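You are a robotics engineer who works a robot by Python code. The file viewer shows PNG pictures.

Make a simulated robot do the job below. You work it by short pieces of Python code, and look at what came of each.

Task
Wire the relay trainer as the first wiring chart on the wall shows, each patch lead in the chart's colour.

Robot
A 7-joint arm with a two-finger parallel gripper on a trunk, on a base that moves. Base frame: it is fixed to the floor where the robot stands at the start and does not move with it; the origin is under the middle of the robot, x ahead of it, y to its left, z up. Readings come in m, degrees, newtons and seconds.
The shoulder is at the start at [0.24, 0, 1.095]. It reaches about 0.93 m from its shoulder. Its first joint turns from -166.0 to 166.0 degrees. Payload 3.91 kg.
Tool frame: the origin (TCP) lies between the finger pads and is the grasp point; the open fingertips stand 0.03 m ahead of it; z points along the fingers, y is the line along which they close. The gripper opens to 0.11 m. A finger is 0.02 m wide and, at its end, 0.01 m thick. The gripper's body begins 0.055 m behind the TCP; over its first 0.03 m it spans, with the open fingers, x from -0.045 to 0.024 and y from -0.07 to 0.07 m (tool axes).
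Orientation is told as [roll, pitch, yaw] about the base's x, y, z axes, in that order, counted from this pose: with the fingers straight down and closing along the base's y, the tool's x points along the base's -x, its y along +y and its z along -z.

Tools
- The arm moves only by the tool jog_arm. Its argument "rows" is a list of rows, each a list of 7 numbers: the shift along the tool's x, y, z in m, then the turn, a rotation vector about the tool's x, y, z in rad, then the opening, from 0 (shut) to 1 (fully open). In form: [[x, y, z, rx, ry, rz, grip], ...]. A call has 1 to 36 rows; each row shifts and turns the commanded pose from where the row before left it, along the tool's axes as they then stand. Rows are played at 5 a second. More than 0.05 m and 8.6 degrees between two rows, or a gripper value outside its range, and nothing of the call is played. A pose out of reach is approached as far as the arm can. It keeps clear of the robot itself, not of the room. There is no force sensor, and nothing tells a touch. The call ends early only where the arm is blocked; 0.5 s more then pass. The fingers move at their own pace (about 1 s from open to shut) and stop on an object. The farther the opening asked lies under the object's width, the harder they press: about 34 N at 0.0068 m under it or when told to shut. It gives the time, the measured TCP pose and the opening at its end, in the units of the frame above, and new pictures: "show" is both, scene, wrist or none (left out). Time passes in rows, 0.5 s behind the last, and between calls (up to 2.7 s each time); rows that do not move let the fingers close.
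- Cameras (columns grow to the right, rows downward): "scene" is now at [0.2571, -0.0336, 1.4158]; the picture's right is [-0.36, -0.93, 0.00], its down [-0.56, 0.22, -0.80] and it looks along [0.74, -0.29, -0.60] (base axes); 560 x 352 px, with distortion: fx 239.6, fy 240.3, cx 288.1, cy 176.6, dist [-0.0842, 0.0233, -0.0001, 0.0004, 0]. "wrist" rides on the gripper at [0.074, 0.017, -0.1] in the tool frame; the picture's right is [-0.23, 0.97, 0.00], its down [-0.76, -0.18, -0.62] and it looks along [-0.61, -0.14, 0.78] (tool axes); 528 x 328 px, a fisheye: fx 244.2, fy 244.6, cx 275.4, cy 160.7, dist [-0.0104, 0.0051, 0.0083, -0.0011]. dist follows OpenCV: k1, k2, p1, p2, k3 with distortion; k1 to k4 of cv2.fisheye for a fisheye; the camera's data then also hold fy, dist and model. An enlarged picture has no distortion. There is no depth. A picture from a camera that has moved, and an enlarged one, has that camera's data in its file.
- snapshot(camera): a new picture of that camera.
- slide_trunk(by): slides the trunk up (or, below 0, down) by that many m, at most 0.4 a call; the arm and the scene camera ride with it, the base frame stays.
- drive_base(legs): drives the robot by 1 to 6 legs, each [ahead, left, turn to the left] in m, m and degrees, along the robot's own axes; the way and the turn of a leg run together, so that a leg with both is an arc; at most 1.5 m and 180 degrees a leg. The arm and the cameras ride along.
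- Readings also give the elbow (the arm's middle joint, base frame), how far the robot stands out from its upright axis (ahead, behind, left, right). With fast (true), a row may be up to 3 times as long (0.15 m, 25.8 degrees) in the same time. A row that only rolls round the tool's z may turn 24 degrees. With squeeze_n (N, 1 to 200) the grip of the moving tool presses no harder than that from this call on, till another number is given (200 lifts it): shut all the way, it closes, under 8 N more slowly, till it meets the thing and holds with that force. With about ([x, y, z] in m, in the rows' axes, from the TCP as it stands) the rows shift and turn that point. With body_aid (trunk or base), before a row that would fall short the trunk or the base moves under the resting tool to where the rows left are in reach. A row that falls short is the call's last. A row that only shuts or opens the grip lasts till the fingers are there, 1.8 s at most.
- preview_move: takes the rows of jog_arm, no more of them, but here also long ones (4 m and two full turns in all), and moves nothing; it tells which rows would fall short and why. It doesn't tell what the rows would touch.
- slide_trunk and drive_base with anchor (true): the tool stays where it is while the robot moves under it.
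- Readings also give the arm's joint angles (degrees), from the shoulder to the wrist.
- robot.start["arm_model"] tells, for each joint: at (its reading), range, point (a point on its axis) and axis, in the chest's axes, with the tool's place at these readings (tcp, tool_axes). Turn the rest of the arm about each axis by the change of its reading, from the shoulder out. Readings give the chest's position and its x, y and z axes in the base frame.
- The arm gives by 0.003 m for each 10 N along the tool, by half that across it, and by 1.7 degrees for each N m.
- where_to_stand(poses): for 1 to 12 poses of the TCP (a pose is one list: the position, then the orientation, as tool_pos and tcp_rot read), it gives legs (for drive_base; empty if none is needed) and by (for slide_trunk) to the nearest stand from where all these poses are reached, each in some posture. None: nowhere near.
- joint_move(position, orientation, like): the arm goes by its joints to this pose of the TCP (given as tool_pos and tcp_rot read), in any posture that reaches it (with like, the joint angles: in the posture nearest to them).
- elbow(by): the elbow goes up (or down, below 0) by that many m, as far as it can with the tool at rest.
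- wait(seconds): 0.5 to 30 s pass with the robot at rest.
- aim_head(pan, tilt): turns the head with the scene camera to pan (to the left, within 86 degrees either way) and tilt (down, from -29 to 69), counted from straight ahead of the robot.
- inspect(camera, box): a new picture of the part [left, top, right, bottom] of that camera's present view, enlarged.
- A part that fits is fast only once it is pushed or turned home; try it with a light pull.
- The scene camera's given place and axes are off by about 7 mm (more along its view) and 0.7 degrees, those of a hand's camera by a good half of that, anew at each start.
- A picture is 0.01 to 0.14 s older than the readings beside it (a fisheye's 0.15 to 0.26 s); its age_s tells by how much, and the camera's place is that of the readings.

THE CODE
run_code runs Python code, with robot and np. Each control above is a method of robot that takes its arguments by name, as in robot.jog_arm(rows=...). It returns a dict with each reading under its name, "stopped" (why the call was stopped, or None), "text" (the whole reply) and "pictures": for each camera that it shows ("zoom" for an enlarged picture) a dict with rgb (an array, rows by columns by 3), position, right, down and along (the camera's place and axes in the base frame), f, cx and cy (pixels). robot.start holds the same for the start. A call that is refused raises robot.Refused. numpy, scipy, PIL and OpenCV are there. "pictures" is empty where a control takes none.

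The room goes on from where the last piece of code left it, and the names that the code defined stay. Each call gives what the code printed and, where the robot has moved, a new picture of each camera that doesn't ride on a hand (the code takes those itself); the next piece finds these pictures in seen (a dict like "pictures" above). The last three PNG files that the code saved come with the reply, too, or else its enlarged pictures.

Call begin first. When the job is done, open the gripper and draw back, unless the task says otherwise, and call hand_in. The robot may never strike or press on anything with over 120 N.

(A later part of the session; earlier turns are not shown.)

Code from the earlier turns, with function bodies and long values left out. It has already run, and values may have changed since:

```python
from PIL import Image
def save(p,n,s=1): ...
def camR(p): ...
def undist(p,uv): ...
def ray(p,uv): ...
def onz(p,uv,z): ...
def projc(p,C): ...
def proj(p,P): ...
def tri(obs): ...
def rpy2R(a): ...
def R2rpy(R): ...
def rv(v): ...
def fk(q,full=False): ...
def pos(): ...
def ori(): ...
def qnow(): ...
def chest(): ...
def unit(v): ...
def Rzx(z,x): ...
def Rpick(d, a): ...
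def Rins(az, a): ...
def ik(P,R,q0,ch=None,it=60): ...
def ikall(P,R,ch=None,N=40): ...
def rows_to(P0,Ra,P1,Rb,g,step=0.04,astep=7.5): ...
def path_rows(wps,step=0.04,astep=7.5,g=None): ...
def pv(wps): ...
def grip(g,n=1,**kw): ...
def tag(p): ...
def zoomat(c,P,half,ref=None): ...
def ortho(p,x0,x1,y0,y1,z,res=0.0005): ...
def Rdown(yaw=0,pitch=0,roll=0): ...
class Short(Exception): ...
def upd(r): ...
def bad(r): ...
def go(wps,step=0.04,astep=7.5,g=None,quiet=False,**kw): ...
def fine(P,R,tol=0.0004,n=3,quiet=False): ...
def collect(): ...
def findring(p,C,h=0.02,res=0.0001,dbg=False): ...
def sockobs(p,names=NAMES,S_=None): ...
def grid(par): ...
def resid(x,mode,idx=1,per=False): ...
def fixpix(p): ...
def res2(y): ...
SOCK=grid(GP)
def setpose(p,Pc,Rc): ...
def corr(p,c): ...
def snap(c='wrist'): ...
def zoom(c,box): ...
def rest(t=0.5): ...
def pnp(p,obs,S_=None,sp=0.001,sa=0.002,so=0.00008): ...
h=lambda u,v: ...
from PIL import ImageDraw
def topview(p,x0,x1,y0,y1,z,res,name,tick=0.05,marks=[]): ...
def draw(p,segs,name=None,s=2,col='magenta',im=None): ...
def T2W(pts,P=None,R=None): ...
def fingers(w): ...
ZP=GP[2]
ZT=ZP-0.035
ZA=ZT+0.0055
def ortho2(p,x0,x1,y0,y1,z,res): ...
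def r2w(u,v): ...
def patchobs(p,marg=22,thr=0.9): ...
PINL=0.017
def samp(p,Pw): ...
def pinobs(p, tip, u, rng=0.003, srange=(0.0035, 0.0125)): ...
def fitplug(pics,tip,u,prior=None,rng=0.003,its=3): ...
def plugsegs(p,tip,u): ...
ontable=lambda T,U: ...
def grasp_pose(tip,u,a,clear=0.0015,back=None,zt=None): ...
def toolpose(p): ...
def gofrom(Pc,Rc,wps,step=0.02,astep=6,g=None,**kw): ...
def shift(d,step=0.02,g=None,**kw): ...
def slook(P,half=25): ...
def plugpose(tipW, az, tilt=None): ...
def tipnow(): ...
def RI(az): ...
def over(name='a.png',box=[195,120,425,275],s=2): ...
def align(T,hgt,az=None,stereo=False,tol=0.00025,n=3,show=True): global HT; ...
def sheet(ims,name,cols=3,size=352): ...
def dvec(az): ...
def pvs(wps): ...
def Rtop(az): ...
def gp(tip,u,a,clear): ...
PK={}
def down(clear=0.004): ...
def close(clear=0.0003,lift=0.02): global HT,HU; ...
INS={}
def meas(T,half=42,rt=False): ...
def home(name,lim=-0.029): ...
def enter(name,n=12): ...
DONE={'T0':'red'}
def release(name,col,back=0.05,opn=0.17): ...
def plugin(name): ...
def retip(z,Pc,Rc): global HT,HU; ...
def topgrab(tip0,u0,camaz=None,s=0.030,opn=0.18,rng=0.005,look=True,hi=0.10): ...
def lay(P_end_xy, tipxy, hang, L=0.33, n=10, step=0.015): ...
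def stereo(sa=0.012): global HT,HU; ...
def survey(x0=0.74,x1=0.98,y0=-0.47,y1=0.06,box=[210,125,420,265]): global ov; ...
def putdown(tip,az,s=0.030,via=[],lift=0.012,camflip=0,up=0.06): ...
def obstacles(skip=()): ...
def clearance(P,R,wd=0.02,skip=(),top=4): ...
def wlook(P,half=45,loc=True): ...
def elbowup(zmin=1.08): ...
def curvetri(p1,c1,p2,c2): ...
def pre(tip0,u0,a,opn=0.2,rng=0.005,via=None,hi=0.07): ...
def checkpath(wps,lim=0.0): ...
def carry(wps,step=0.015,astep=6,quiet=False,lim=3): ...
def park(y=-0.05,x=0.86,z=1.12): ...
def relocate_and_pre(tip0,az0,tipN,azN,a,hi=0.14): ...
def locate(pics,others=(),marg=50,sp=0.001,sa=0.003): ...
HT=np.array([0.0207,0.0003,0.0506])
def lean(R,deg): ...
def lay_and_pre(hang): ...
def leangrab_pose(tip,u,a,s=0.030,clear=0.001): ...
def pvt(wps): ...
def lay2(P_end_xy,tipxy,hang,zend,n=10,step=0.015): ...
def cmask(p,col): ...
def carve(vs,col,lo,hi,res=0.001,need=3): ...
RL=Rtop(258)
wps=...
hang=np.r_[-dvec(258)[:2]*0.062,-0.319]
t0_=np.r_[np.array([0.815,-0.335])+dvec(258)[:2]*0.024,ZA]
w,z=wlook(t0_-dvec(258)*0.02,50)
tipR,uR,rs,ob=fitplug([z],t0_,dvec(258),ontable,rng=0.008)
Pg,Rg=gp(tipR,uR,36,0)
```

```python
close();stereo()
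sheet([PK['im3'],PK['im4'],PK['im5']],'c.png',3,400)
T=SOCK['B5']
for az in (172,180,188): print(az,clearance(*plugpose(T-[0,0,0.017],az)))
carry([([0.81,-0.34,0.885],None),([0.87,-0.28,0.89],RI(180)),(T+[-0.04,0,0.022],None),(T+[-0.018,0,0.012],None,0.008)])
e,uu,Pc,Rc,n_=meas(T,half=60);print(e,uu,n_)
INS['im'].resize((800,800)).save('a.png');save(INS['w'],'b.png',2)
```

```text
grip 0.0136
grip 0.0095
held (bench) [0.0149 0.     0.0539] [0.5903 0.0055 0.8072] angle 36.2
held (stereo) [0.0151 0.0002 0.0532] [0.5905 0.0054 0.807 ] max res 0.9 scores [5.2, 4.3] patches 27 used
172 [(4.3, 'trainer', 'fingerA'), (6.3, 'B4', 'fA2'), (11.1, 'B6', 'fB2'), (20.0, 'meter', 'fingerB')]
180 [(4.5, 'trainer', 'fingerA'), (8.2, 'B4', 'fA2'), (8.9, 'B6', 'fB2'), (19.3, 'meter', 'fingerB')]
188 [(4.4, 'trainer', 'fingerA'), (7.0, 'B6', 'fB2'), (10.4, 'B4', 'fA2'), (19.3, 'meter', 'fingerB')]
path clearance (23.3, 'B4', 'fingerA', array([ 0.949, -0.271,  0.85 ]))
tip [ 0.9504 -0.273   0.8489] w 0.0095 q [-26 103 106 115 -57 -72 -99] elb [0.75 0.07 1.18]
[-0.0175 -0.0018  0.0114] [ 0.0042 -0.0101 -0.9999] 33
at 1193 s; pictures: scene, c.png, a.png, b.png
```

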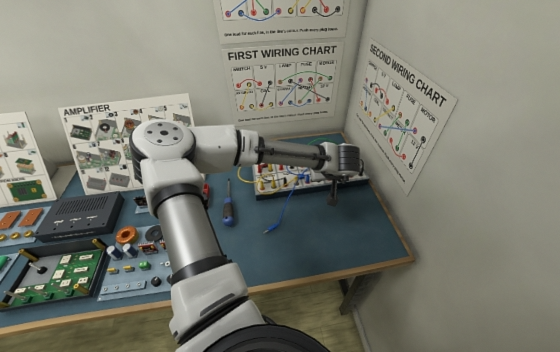

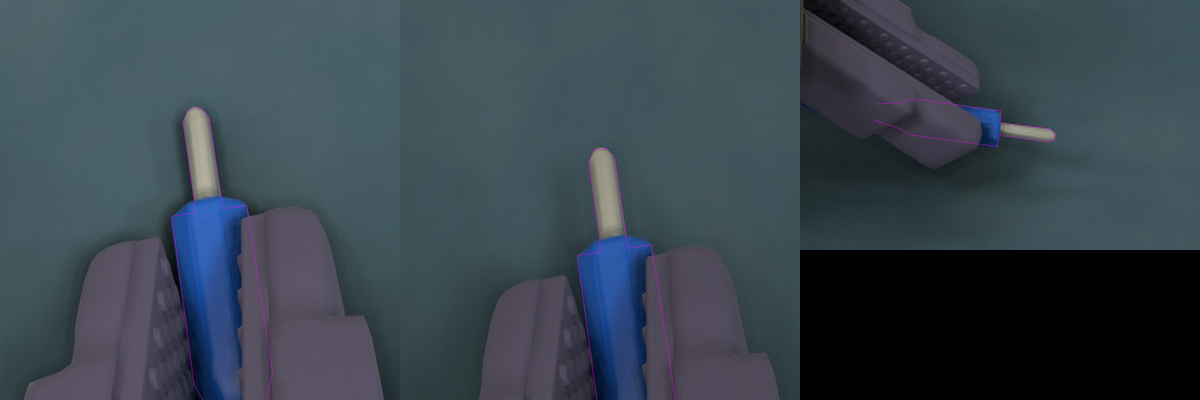

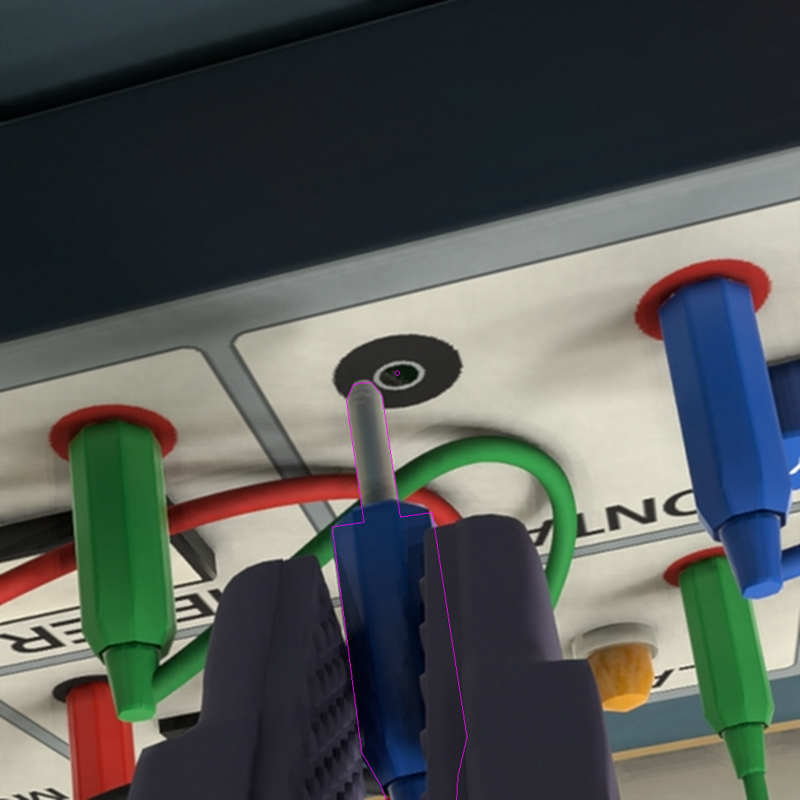

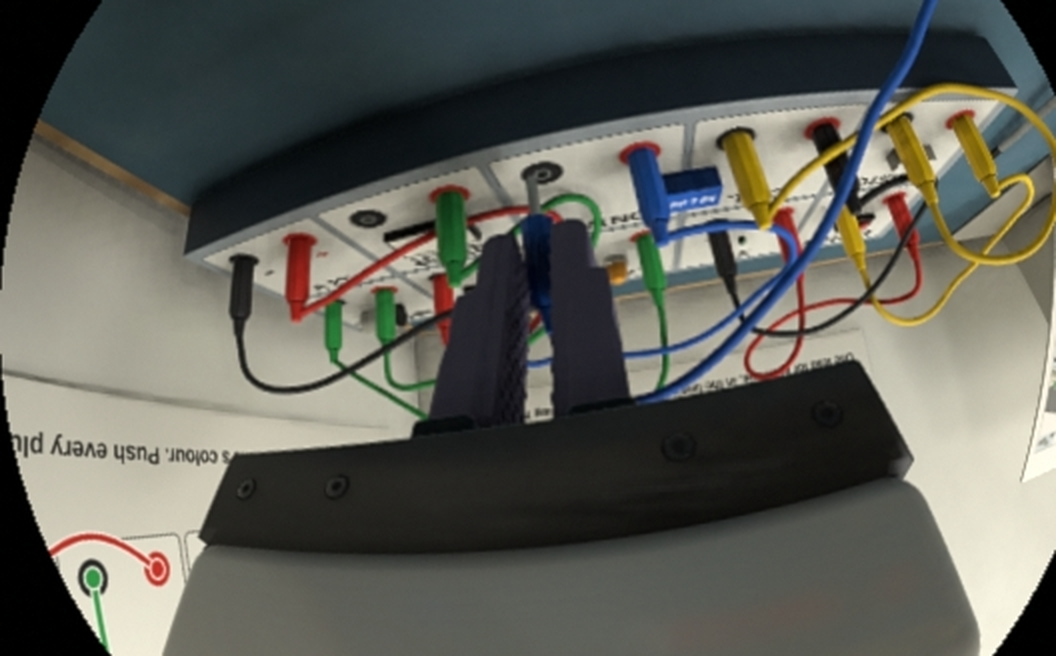

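```python
gofrom(Pc,Rc,[(T+[-0.012,0,0.006]-Rc@HT,Rc),(T+[0.02,0,0.006]-Rc@HT,Rc),(T+[0,0,0.007]-Rc@HT,Rc)],step=0.005)
e,uu,Pc,Rc,n_=meas(T,half=60);print(e,uu,n_)
INS['im'].resize((800,800)).save('a.png')
```

```text
[-0.0013  0.0008  0.0068] [ 0.0038 -0.0104 -0.9999] 29
at 1197 s; pictures: scene, a.png
```

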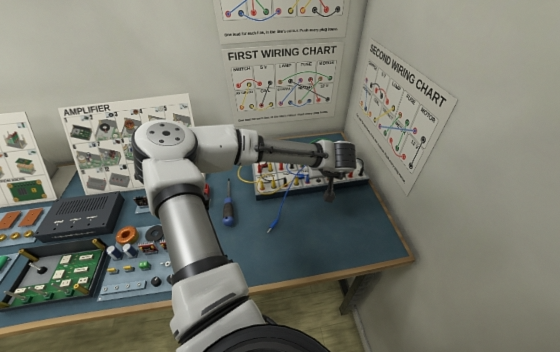

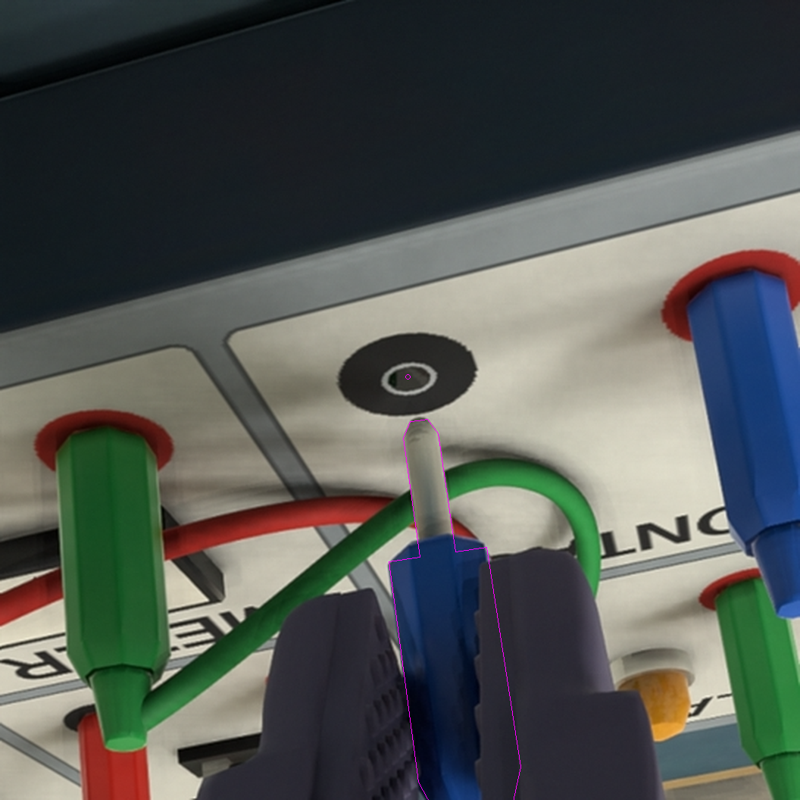

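```python
ok=plugin('B5')
```

```text
retip side -0.1 along (unused) 0.55 score 5.6 used
  start [-1.2  0.9  6.8] [ 0.2 -0.6] 27
  retip side -0.0 along (unused) -0.35 score 5.9 used
  enter [0.69 0.26 4.2 ] cmd 4.2 tilt [-0.2 -0. ] patches 20
  enter [ 0.6  -0.21  1.65] cmd 1.7 tilt [-0.2 -0. ] patches 18
  enter [ 0.62 -0.25  0.54] cmd -0.8 tilt [-0.2 -0. ] patches 17
  enter [ 0.33 -0.05 -2.29] cmd -3.3 tilt [-0.2  0. ] patches 18
  enter [-0.05  0.14 -4.81] cmd -5.8 tilt [-0.2  0.1] patches 19
  push [-0.1   0.13 -9.95] cmd -12.0 tilt [ 0. -0.] patches 16
  push [ -0.03   0.09 -17.14] cmd -22.5 tilt [0.4 0. ] patches 21
  push [  0.01   0.08 -17.17] cmd -24.5 tilt [0.6 0. ] patches 21
entered True home True
at 1207 s; pictures: scene, a.png
```

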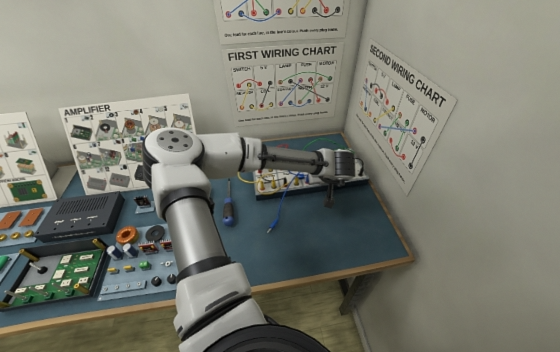

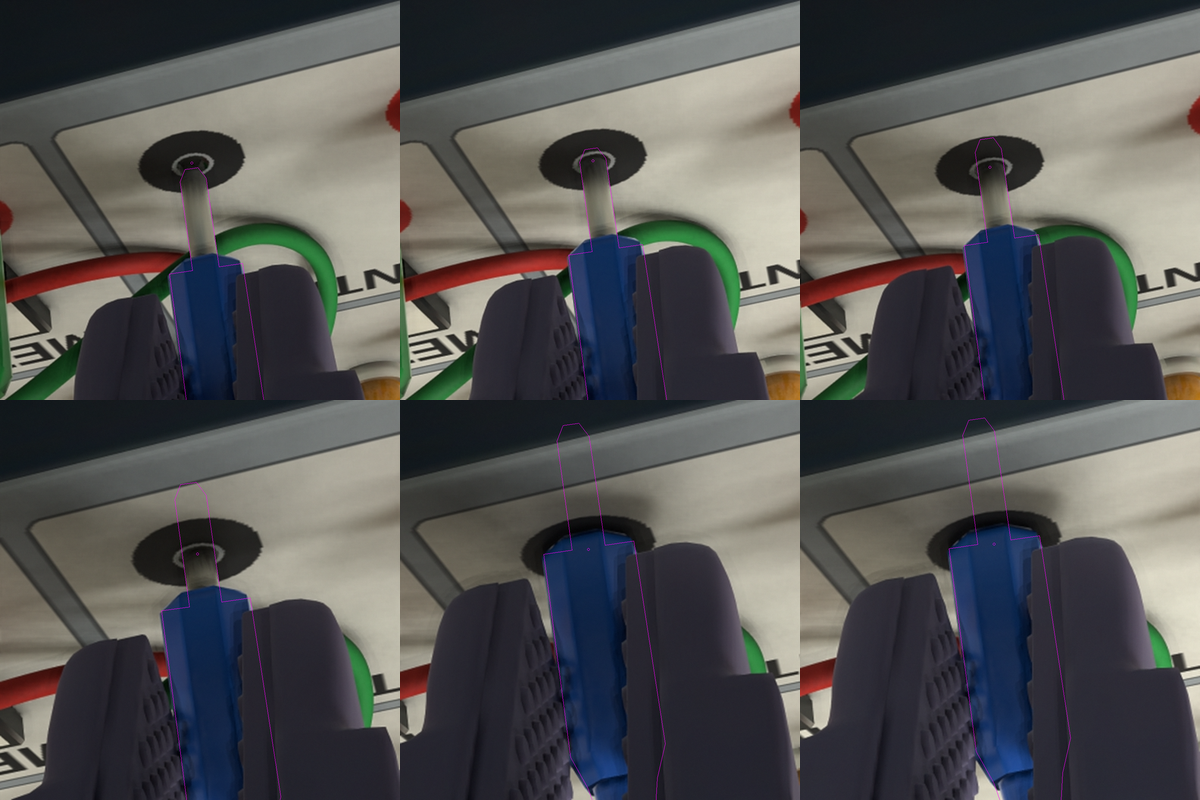

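```python
release('B5','blue');INS['after'].resize((600,600)).save('a.png');park();survey(0.70,0.98)
```

```text
grip 0.0187
at 1215 s; pictures: scene, a.png, b.png, c.png
```

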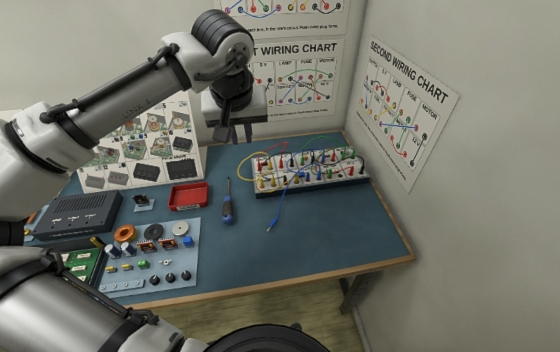

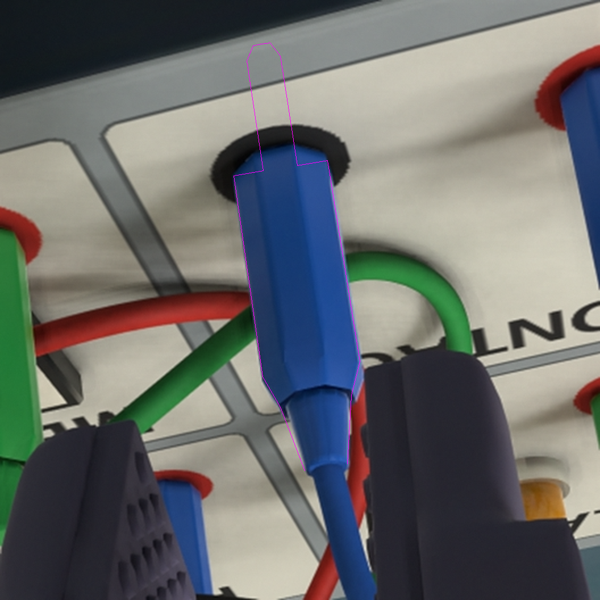

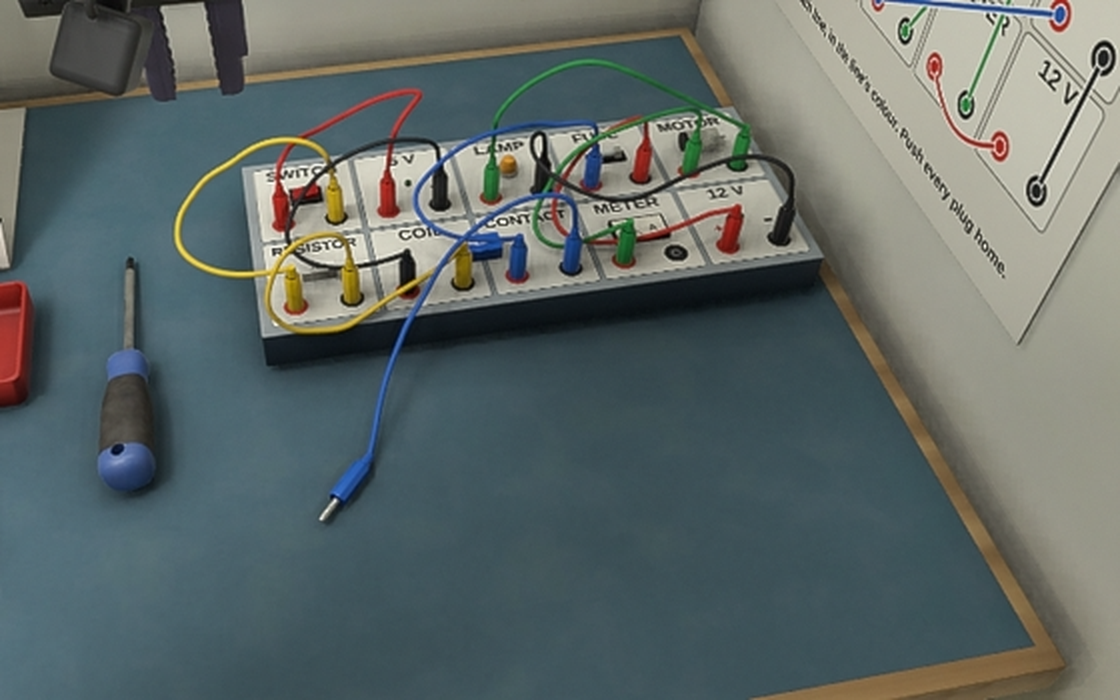

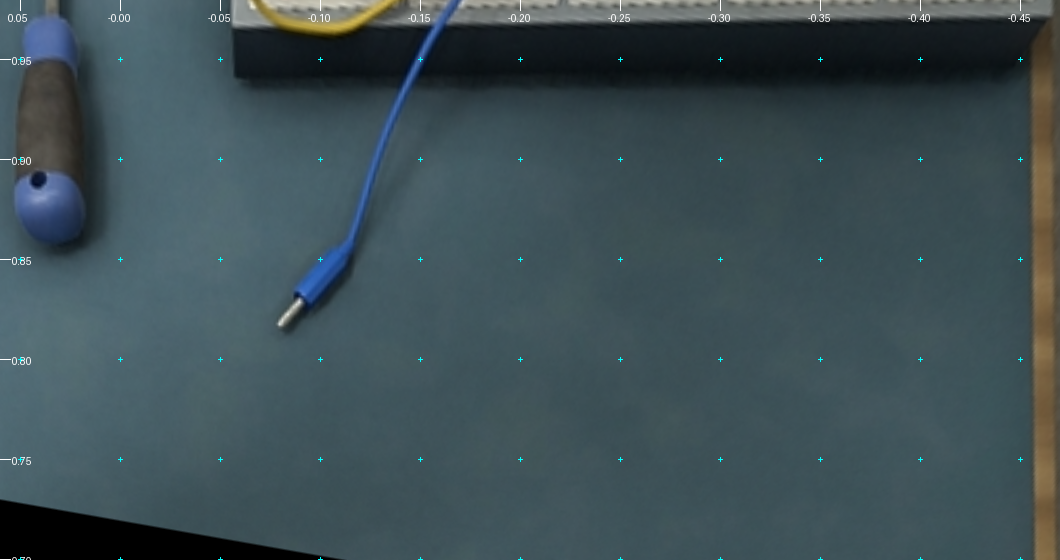

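```python
tip0=np.array([0.817,-0.079,ZA])
for a in (40,46,50): print('inplace',a,clearance(*gp(tip0,dvec(138.7),a,0),top=3))
for rear,azN in (([0.80,-0.19],155),([0.79,-0.22],165),([0.785,-0.25],175),([0.80,-0.20],165),([0.81,-0.17],150)):
    tN=np.r_[np.array(rear)+dvec(azN)[:2]*0.055,ZA]
    for a in (36,42):
        Pg,Rg=gp(tN,dvec(azN),a,0)
        print(rear,azN,a,'d',np.linalg.norm(np.array(rear)-SOCK['B5'][:2]).round(3),clearance(Pg,Rg,top=2),pvs([(Pg+[0,0,0.1],Rtop(azN)),(Pg+[0,0,0.1],Rg),(Pg,Rg)])[:60])
```

```text
inplace 40 [(-4.9, 'B2', 'flange'), (1.7, 'B1', 'body'), (3.4, 'trainer', 'box')]
inplace 46 [(5.4, 'B1', 'body'), (7.3, 'B2', 'flange'), (11.3, 'trainer', 'box')]
inplace 50 [(11.9, 'B1', 'body'), (13.3, 'B2', 'box'), (16.3, 'trainer', 'box')]
[0.8, -0.19] 155 36 d 0.186 [(2.0, 'B4', 'wrist'), (5.9, 'B3', 'wrist')] ok
[0.8, -0.19] 155 42 d 0.186 [(17.3, 'B3', 'wrist'), (21.2, 'B4', 'wrist')] ok
[0.79, -0.22] 165 36 d 0.185 [(4.8, 'B4', 'wrist'), (7.3, 'B3', 'wrist')] ok
[0.79, -0.22] 165 42 d 0.185 [(20.3, 'B3', 'wrist'), (24.2, 'B4', 'wrist')] ok
[0.785, -0.25] 175 36 d 0.184 [(7.9, 'B4', 'wrist'), (10.2, 'B5', 'wrist')] ok
[0.785, -0.25] 175 42 d 0.184 [(27.3, 'B3', 'wrist'), (27.8, 'B4', 'wrist')] ok
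[0.8, -0.2] 165 36 d 0.182 [(-1.2, 'B3', 'wrist'), (2.1, 'B4', 'wrist')] ok
[0.8, -0.2] 165 42 d 0.182 [(17.2, 'B3', 'wrist'), (21.3, 'B4', 'wrist')] ok
[0.81, -0.17] 150 36 d 0.187 [(0.7, 'B4', 'wrist'), (7.8, 'B3', 'wrist')] ok
[0.81, -0.17] 150 42 d 0.187 [(17.5, 'B3', 'wrist'), (20.0, 'B4', 'wrist')] ok
at 1215 s; pictures: scene
```

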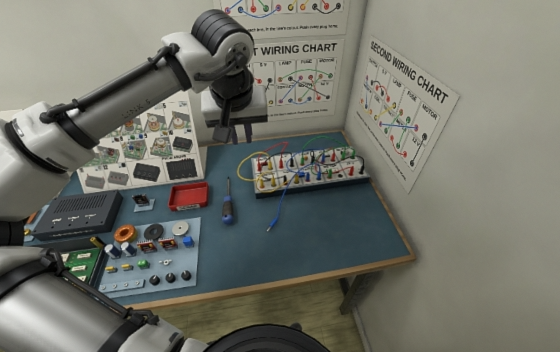

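```python
tN=np.r_[np.array([0.79,-0.215])+dvec(162)[:2]*0.055,ZA]
relocate_and_pre(tip0,138.7,tN,162,44)
```

```text
[(27.1, 'B3', 'wrist'), (30.3, 'B4', 'wrist'), (38.7, 'B5', 'wrist'), (47.2, 'B6', 'wrist')]
at [ 0.8408 -0.0993  0.8688] err mm [ 1.3 -0.5  0.2] deg [0.1 0.1 0. ] w 0.0197 q [-54  88  95 119 -85 -87 -24] elb [0.66 0.21 1.1 ]
plug [ 0.8176 -0.0802  0.8081] 138.7 score 7.1
grip 0.0135
grip 0.0098
at [ 0.7661 -0.207   0.8346] err mm [-0.1  0.3  0.2] deg [-0.  -0.4  0. ] w 0.0098 q [-41  82  97 127 -79 -89 -68] elb [0.71 0.15 1.05]
grip 0.0184
ok
at [ 0.7863 -0.2129  0.8559] err mm [ 1.   0.6 -2.7] deg [ 0.  -0.3  0.5] w 0.0209 q [ -22   89  106   90 -123 -104  -50] elb [0.76 0.05 1.1 ]
plug [ 0.7406 -0.1976  0.8081] az 162.0 score 6.5
plug moved mm [ 0.2 -0.5  0. ] az 162.0 score 6.8 corner mm cam 4.8 tcp 3.8 in tool [0.014  0.0007 0.0539] [ 0.6931 -0.0027  0.7208]
at 1234 s; pictures: scene, a.png, b.png
```

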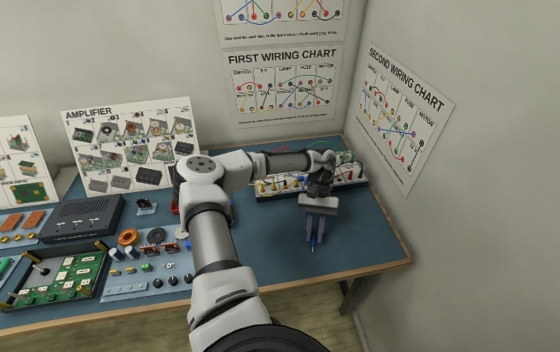

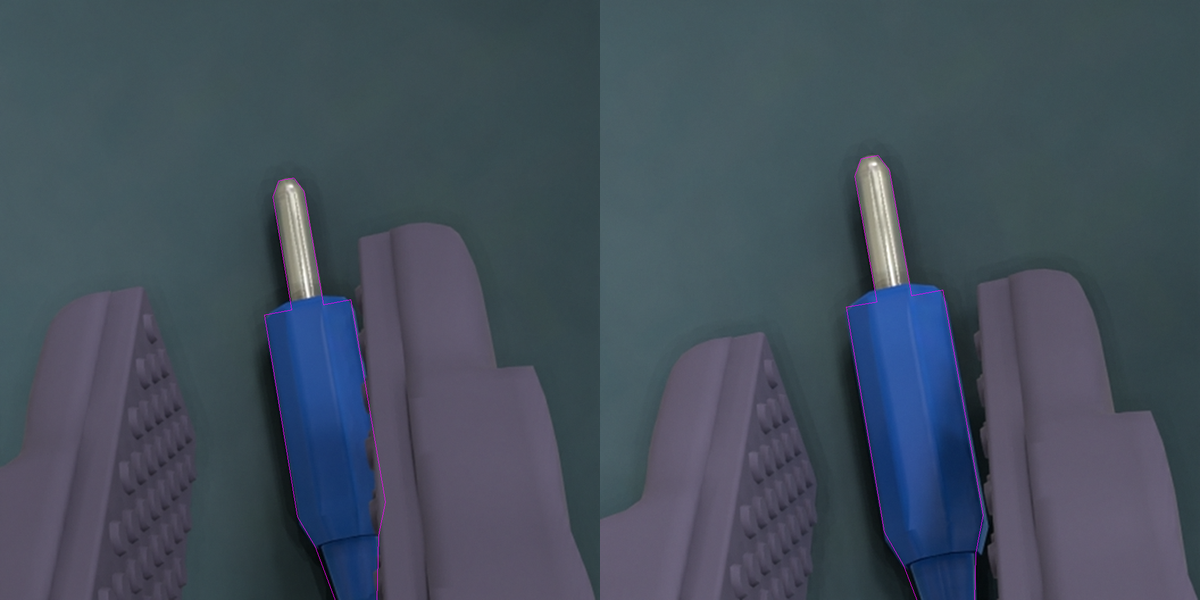

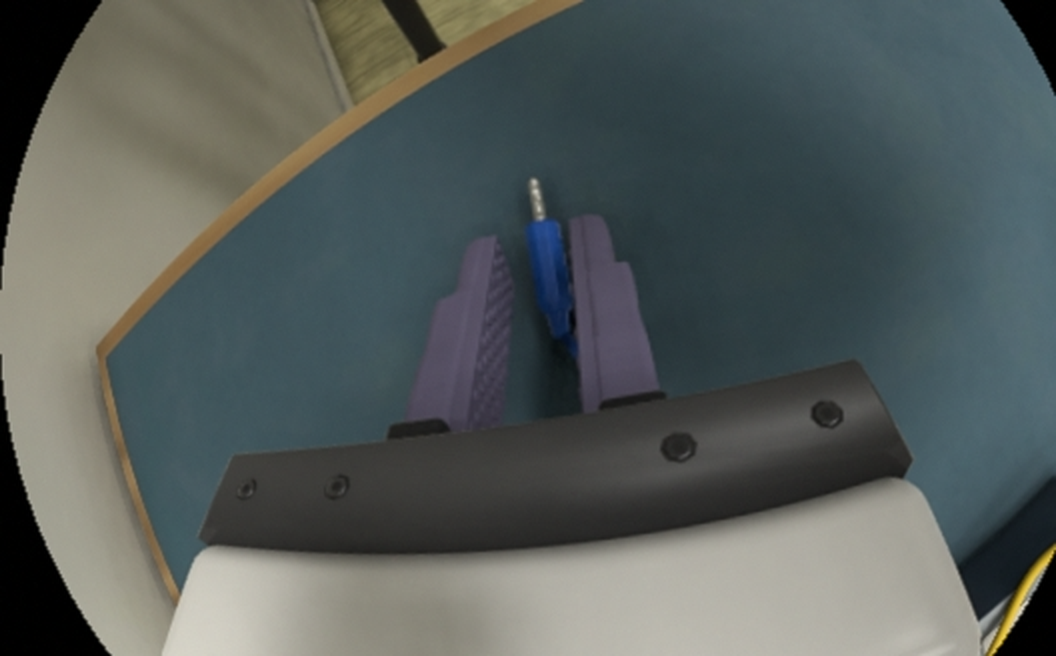

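```python
close(lift=0.035);stereo()
sheet([PK['im3'],PK['im4'],PK['im5']],'c.png',3,400)
T=SOCK['B7']
for az in (172,180,188): print(az,clearance(*plugpose(T-[0,0,0.017],az)))
carry([([0.80,-0.25,0.875],Rins(170,0)),([0.87,-0.33,0.885],RI(180)),(T+[-0.045,0,0.022],None,0.015),(T+[-0.018,0,0.012],None,0.008)])
e,uu,Pc,Rc,n_=meas(T,half=60);print(e,uu,n_)
INS['im'].resize((800,800)).save('a.png');save(INS['w'],'b.png',2)
```

```text
grip 0.0135
grip 0.0097
held (bench) [ 0.0176 -0.0007  0.0523] [ 0.6917 -0.0225  0.7218] angle 43.8
held (stereo) [ 0.0174 -0.0007  0.0534] [ 0.6881 -0.0225  0.7252] max res 4.8 scores [6.1, 5.7] patches 0 NOT used
172 [(3.9, 'trainer', 'fingerB'), (8.0, 'B6', 'fA2'), (11.1, 'B8', 'fingerB'), (11.2, 'meter', 'fingerA')]
180 [(3.6, 'trainer', 'fingerB'), (10.1, 'B8', 'fB2'), (10.5, 'B6', 'fA2'), (12.9, 'meter', 'fingerA')]
188 [(3.7, 'trainer', 'fingerB'), (7.4, 'B8', 'fB2'), (11.3, 'B6', 'fingerA'), (12.5, 'meter', 'fingerB')]
path clearance (25.1, 'B6', 'fingerA', array([ 0.95 , -0.347,  0.85 ]))
tip [ 0.9492 -0.3468  0.8497] w 0.0097 q [ -13  102  109  110  -51  -78 -108] elb [ 0.77 -0.01  1.18]
[-0.0178  0.0003  0.0123] [ 0.0017 -0.0077 -1.    ] 20
at 1245 s; pictures: scene, c.png, a.png, b.png
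```

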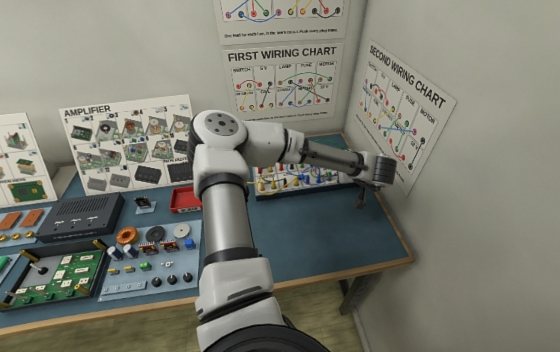

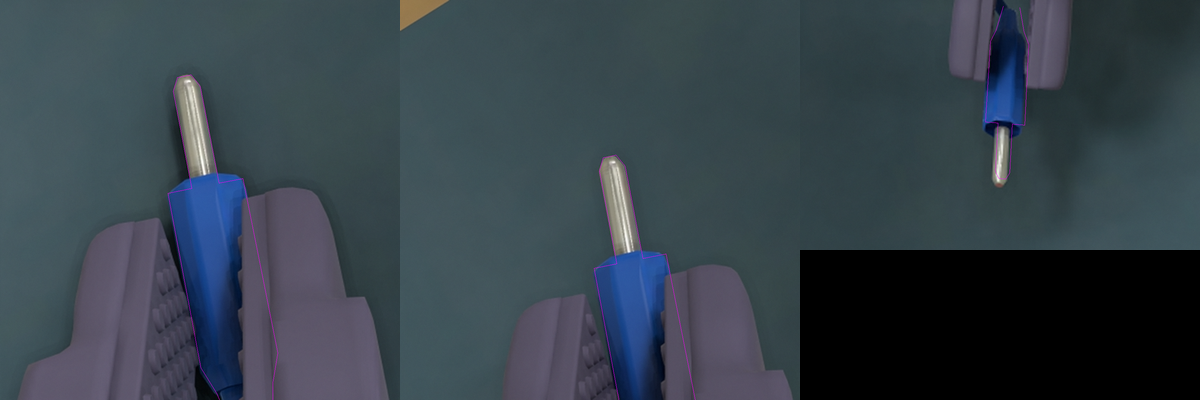

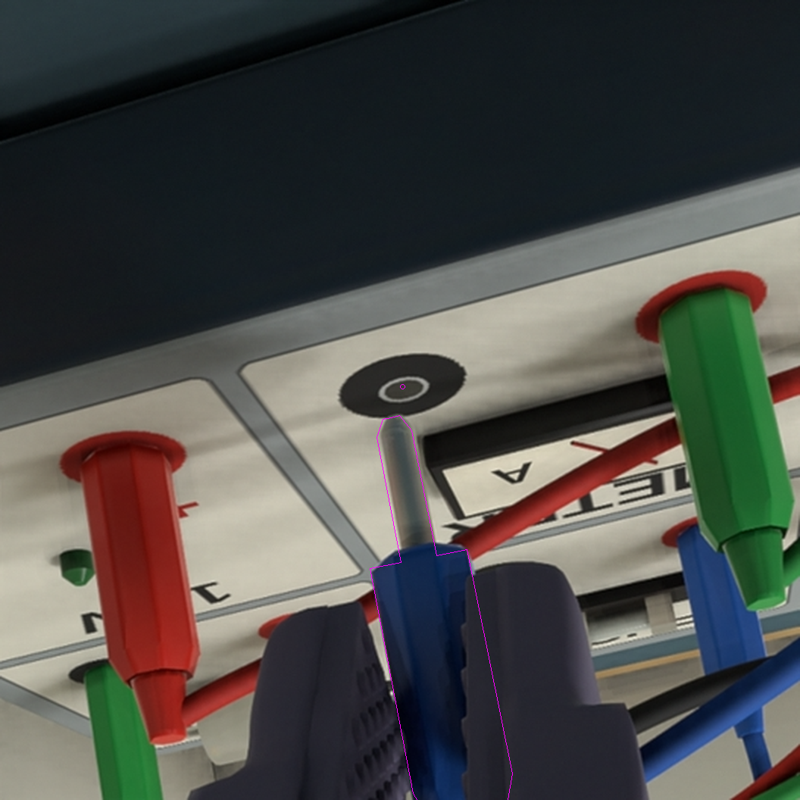

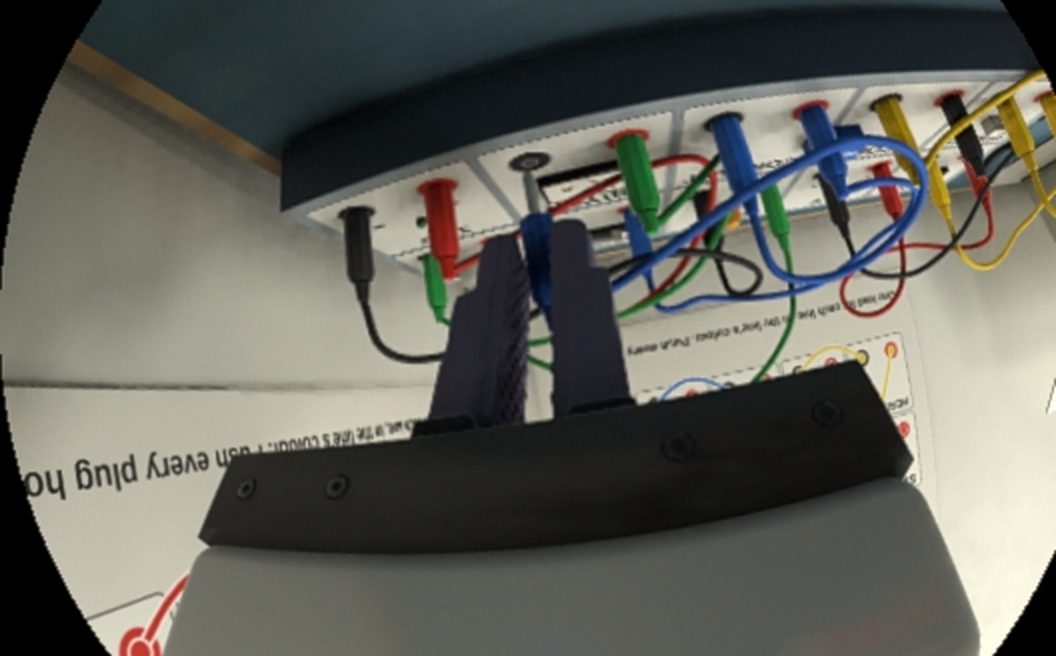

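```python
HT=np.array([0.0175,-0.0007,0.0528])
gofrom(Pc,Rc,[(T+[-0.012,0,0.007]-Rc@HT,Rc),(T+[0.004,0,0.007]-Rc@HT,Rc),(T+[0,0,0.007]-Rc@HT,Rc)],step=0.005)
ok=plugin('B7')
```

```text
retip side -0.25 along (unused) 0.22 score 6.8 used
  start [ 0.8 -0.   7.5] [ 0.1 -0.5] 21
  retip side -0.0 along (unused) 0.27 score 7.2 used
  enter [-0.2   0.41  4.32] cmd 4.3 tilt [0.2 0. ] patches 21
  enter [-0.56  0.57  1.44] cmd 1.8 tilt [0.2 0. ] patches 21
  enter [-0.46  0.58 -0.63] cmd -0.7 tilt [0.2 0. ] patches 22
  enter [-0.02 -0.04 -4.39] cmd -3.2 tilt [0.2 0.2] patches 23
  push [  0.01  -0.14 -10.88] cmd -12.0 tilt [-0.   0.3] patches 13
  push [  0.08  -0.34 -17.11] cmd -22.5 tilt [0.5 0.3] patches 12
  push [  0.2   -0.36 -17.16] cmd -24.5 tilt [0.9 0.2] patches 12
entered True home True
at 1256 s; pictures: scene, a.png
```

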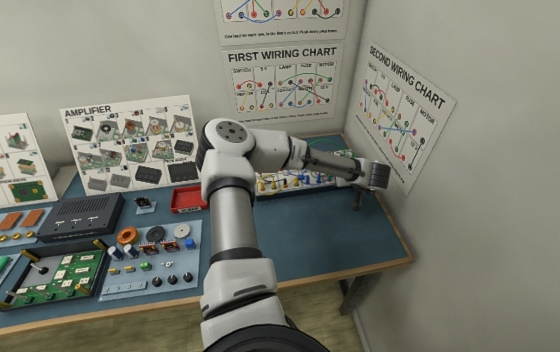

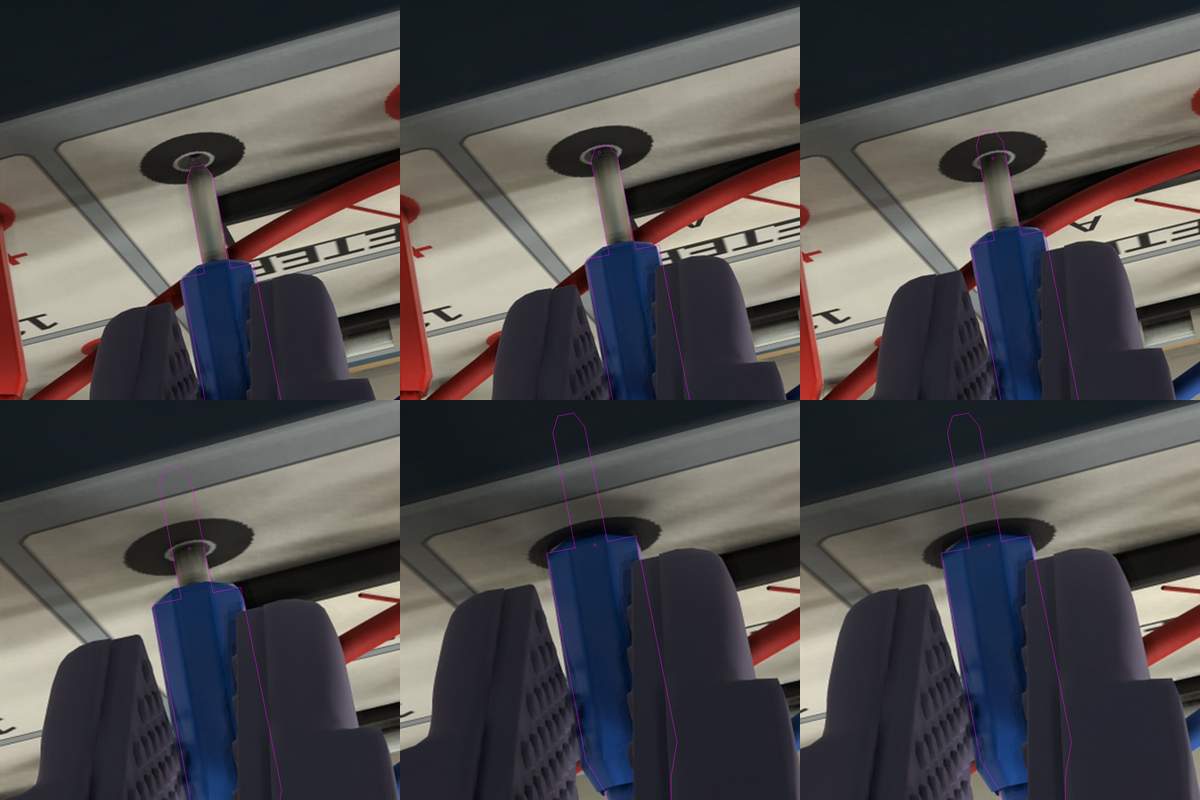

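```python
release('B7','blue');INS['after'].resize((600,600)).save('a.png');park(y=0.02,x=0.80,z=1.10)
ov=over('b.png',[235,125,385,205])
zc=zoom('scene',[220,35,345,125]);save(zc,'c.png',2);print(len(DONE))
```

```text
grip 0.0188
20
at 1264 s; pictures: scene, a.png, b.png, c.png
```

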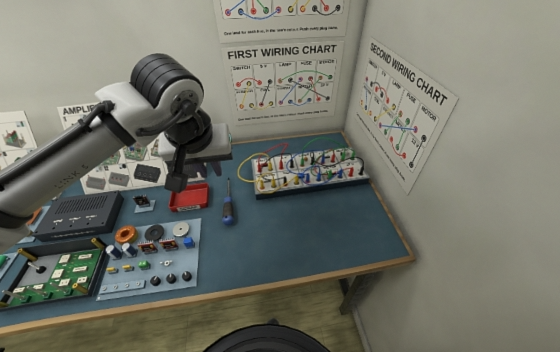

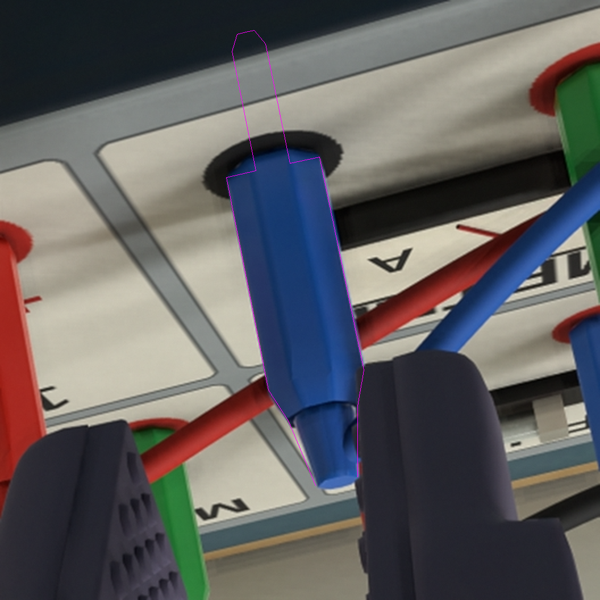

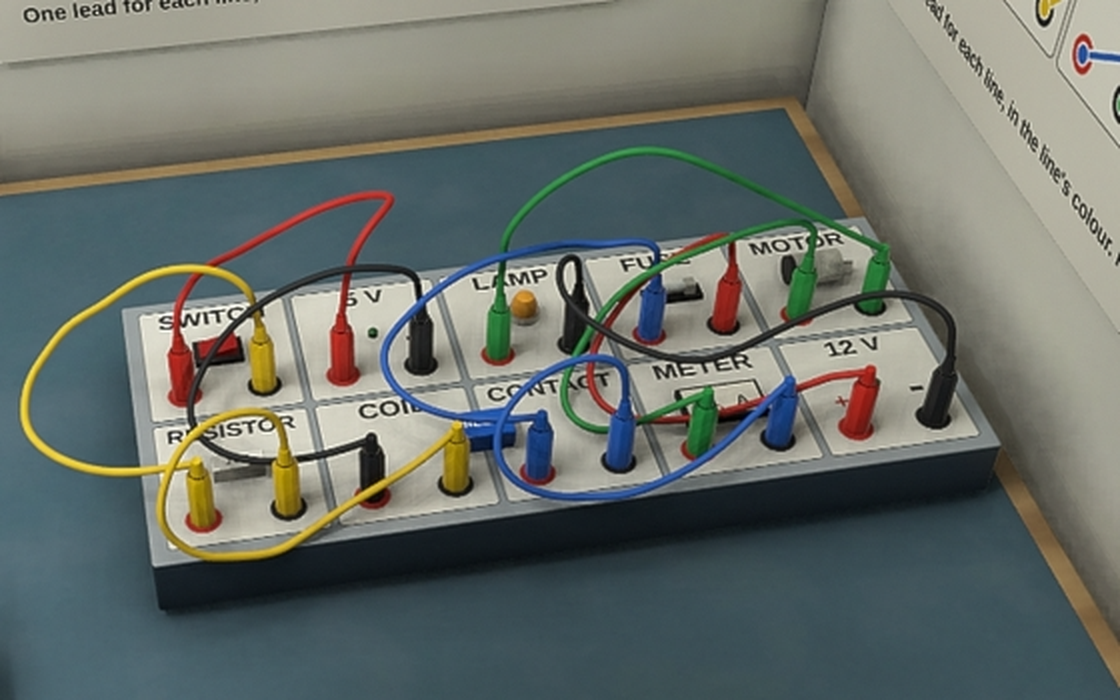

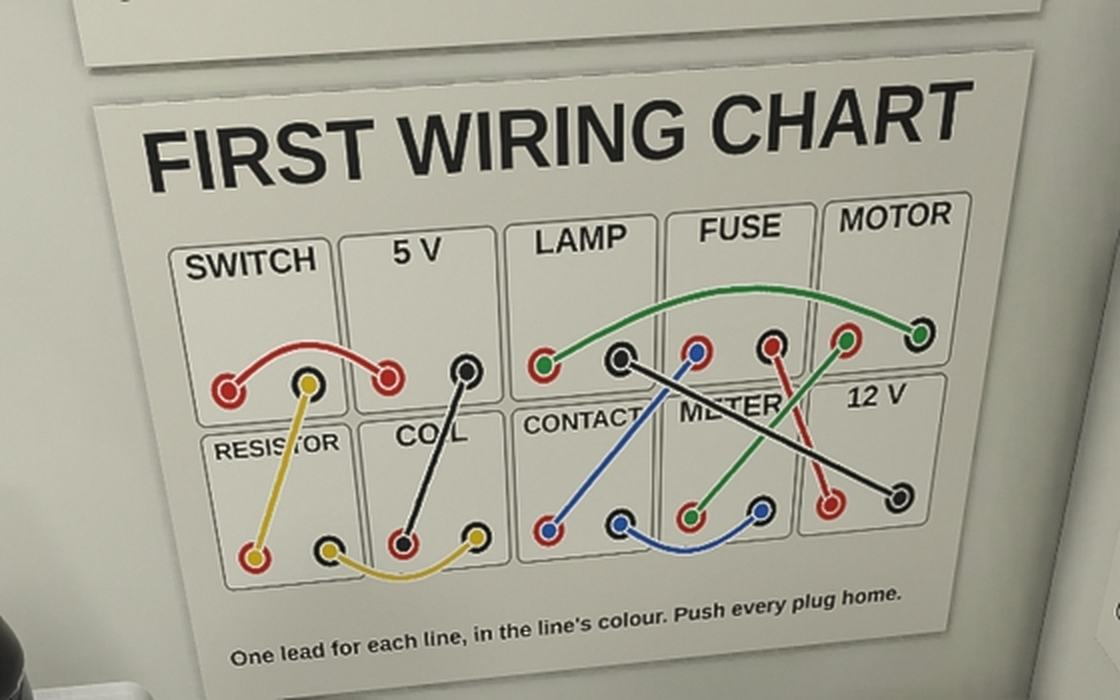

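```python
ims={};Rv=Rins(178,32)
def plugz(z,name):
    # fit only the depth of the plug in its socket
    return draw(z,plugsegs(z,SOCK[name]-[0,0,PINL],np.array([0,0,-1.])))
for y,names in ((-0.11,['B0','B1','T0','T1']),(-0.18,['B2','B3','T2','T3']),(-0.25,['B4','B5','T4','T5']),(-0.32,['B6','B7','T6','T7']),(-0.375,['B8','B9','T8','T9'])):
    P_=np.array([0.885,y,0.985]);assert clearance(P_,Rv,top=1)[0][0]>15
    go([(P_,Rv)],step=0.03,quiet=True)
    for n in names:
        w,z=wlook(SOCK[n]+[0,0,0.018],half=32 if n[0]=='B' else 26);im=plugz(z,n).resize((360,360),Image.LANCZOS);ImageDraw.Draw(im).text((4,4),n+' '+DONE[n]+' p%d'%w['n'],fill='cyan');ims[n]=im
sheet([ims['B%d'%i] for i in range(10)],'a.png',5,360);sheet([ims['T%d'%i] for i in range(10)],'b.png',5,360)
```

```text
at 1280 s; pictures: scene, a.png, b.png
```

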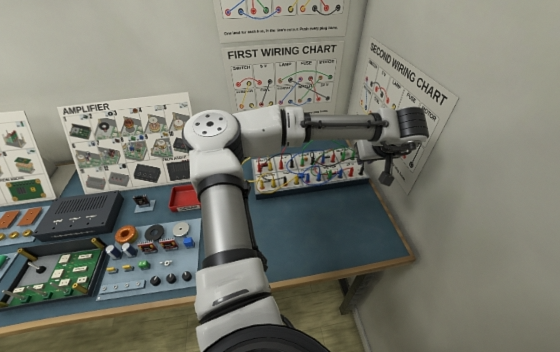

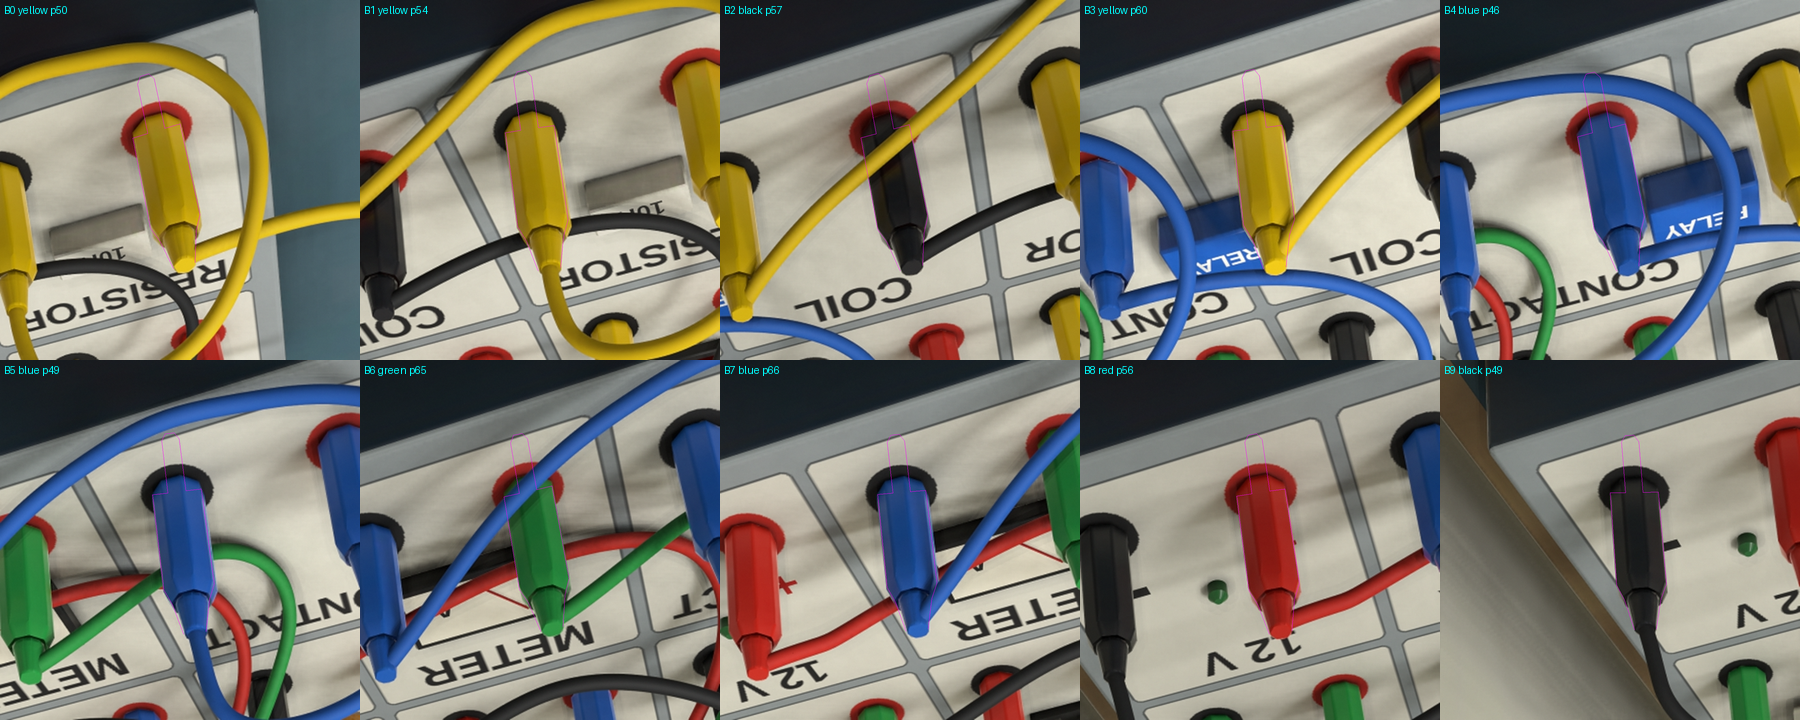

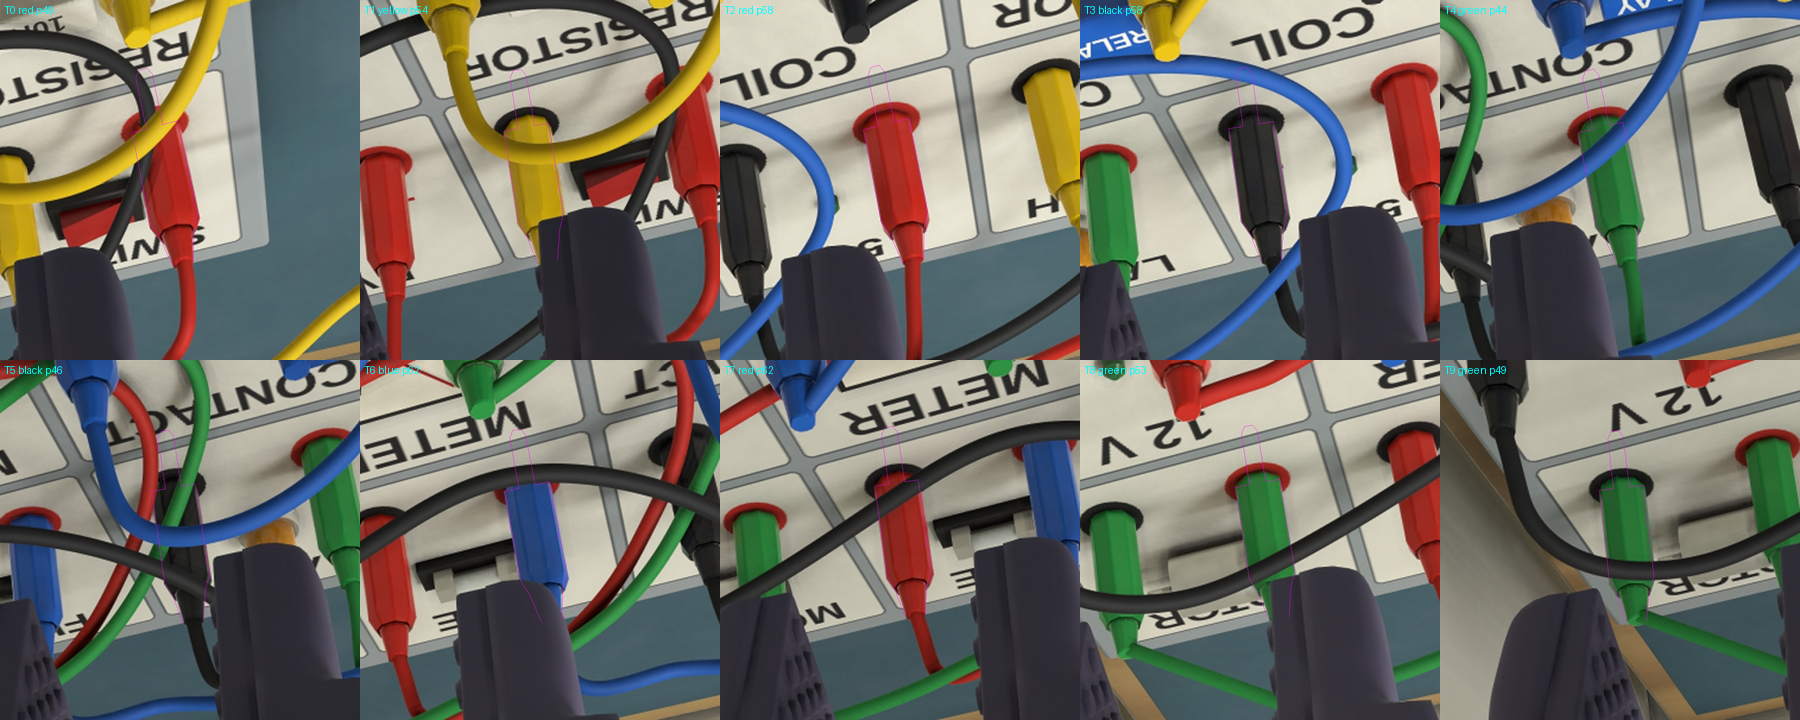

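```python
go([([0.84,-0.28,1.04],Rins(180,20)),([0.74,0.0,1.16],Rins(180,10))],step=0.03,quiet=True)
grip(1.0,2)
r=upd(robot.drive_base(legs=[[-0.15,0,0]]));print(r['stopped'],r['robot x, y, heading'],pos(),r['grip_width'])
upd(robot.wait(seconds=5))
s=snap('scene');save(s,'a.png',2)
Image.fromarray(robot.start['pictures']['scene']['rgb']).resize((1120,704),Image.LANCZOS).save('b.png')
c=proj(s,[np.array([1.02,-0.25,ZP+0.02])])[0];zc=zoom('scene',[c[0]-64,c[1]-40,c[0]+64,c[1]+40]);save(zc,'c.png',2)
```

```text
grip 0.1098
None [0.0278, -0.0606, 0.1] [0.5884 0.0019 1.1602] 0.1098
at 1292 s; pictures: scene, a.png, b.png, c.png
```

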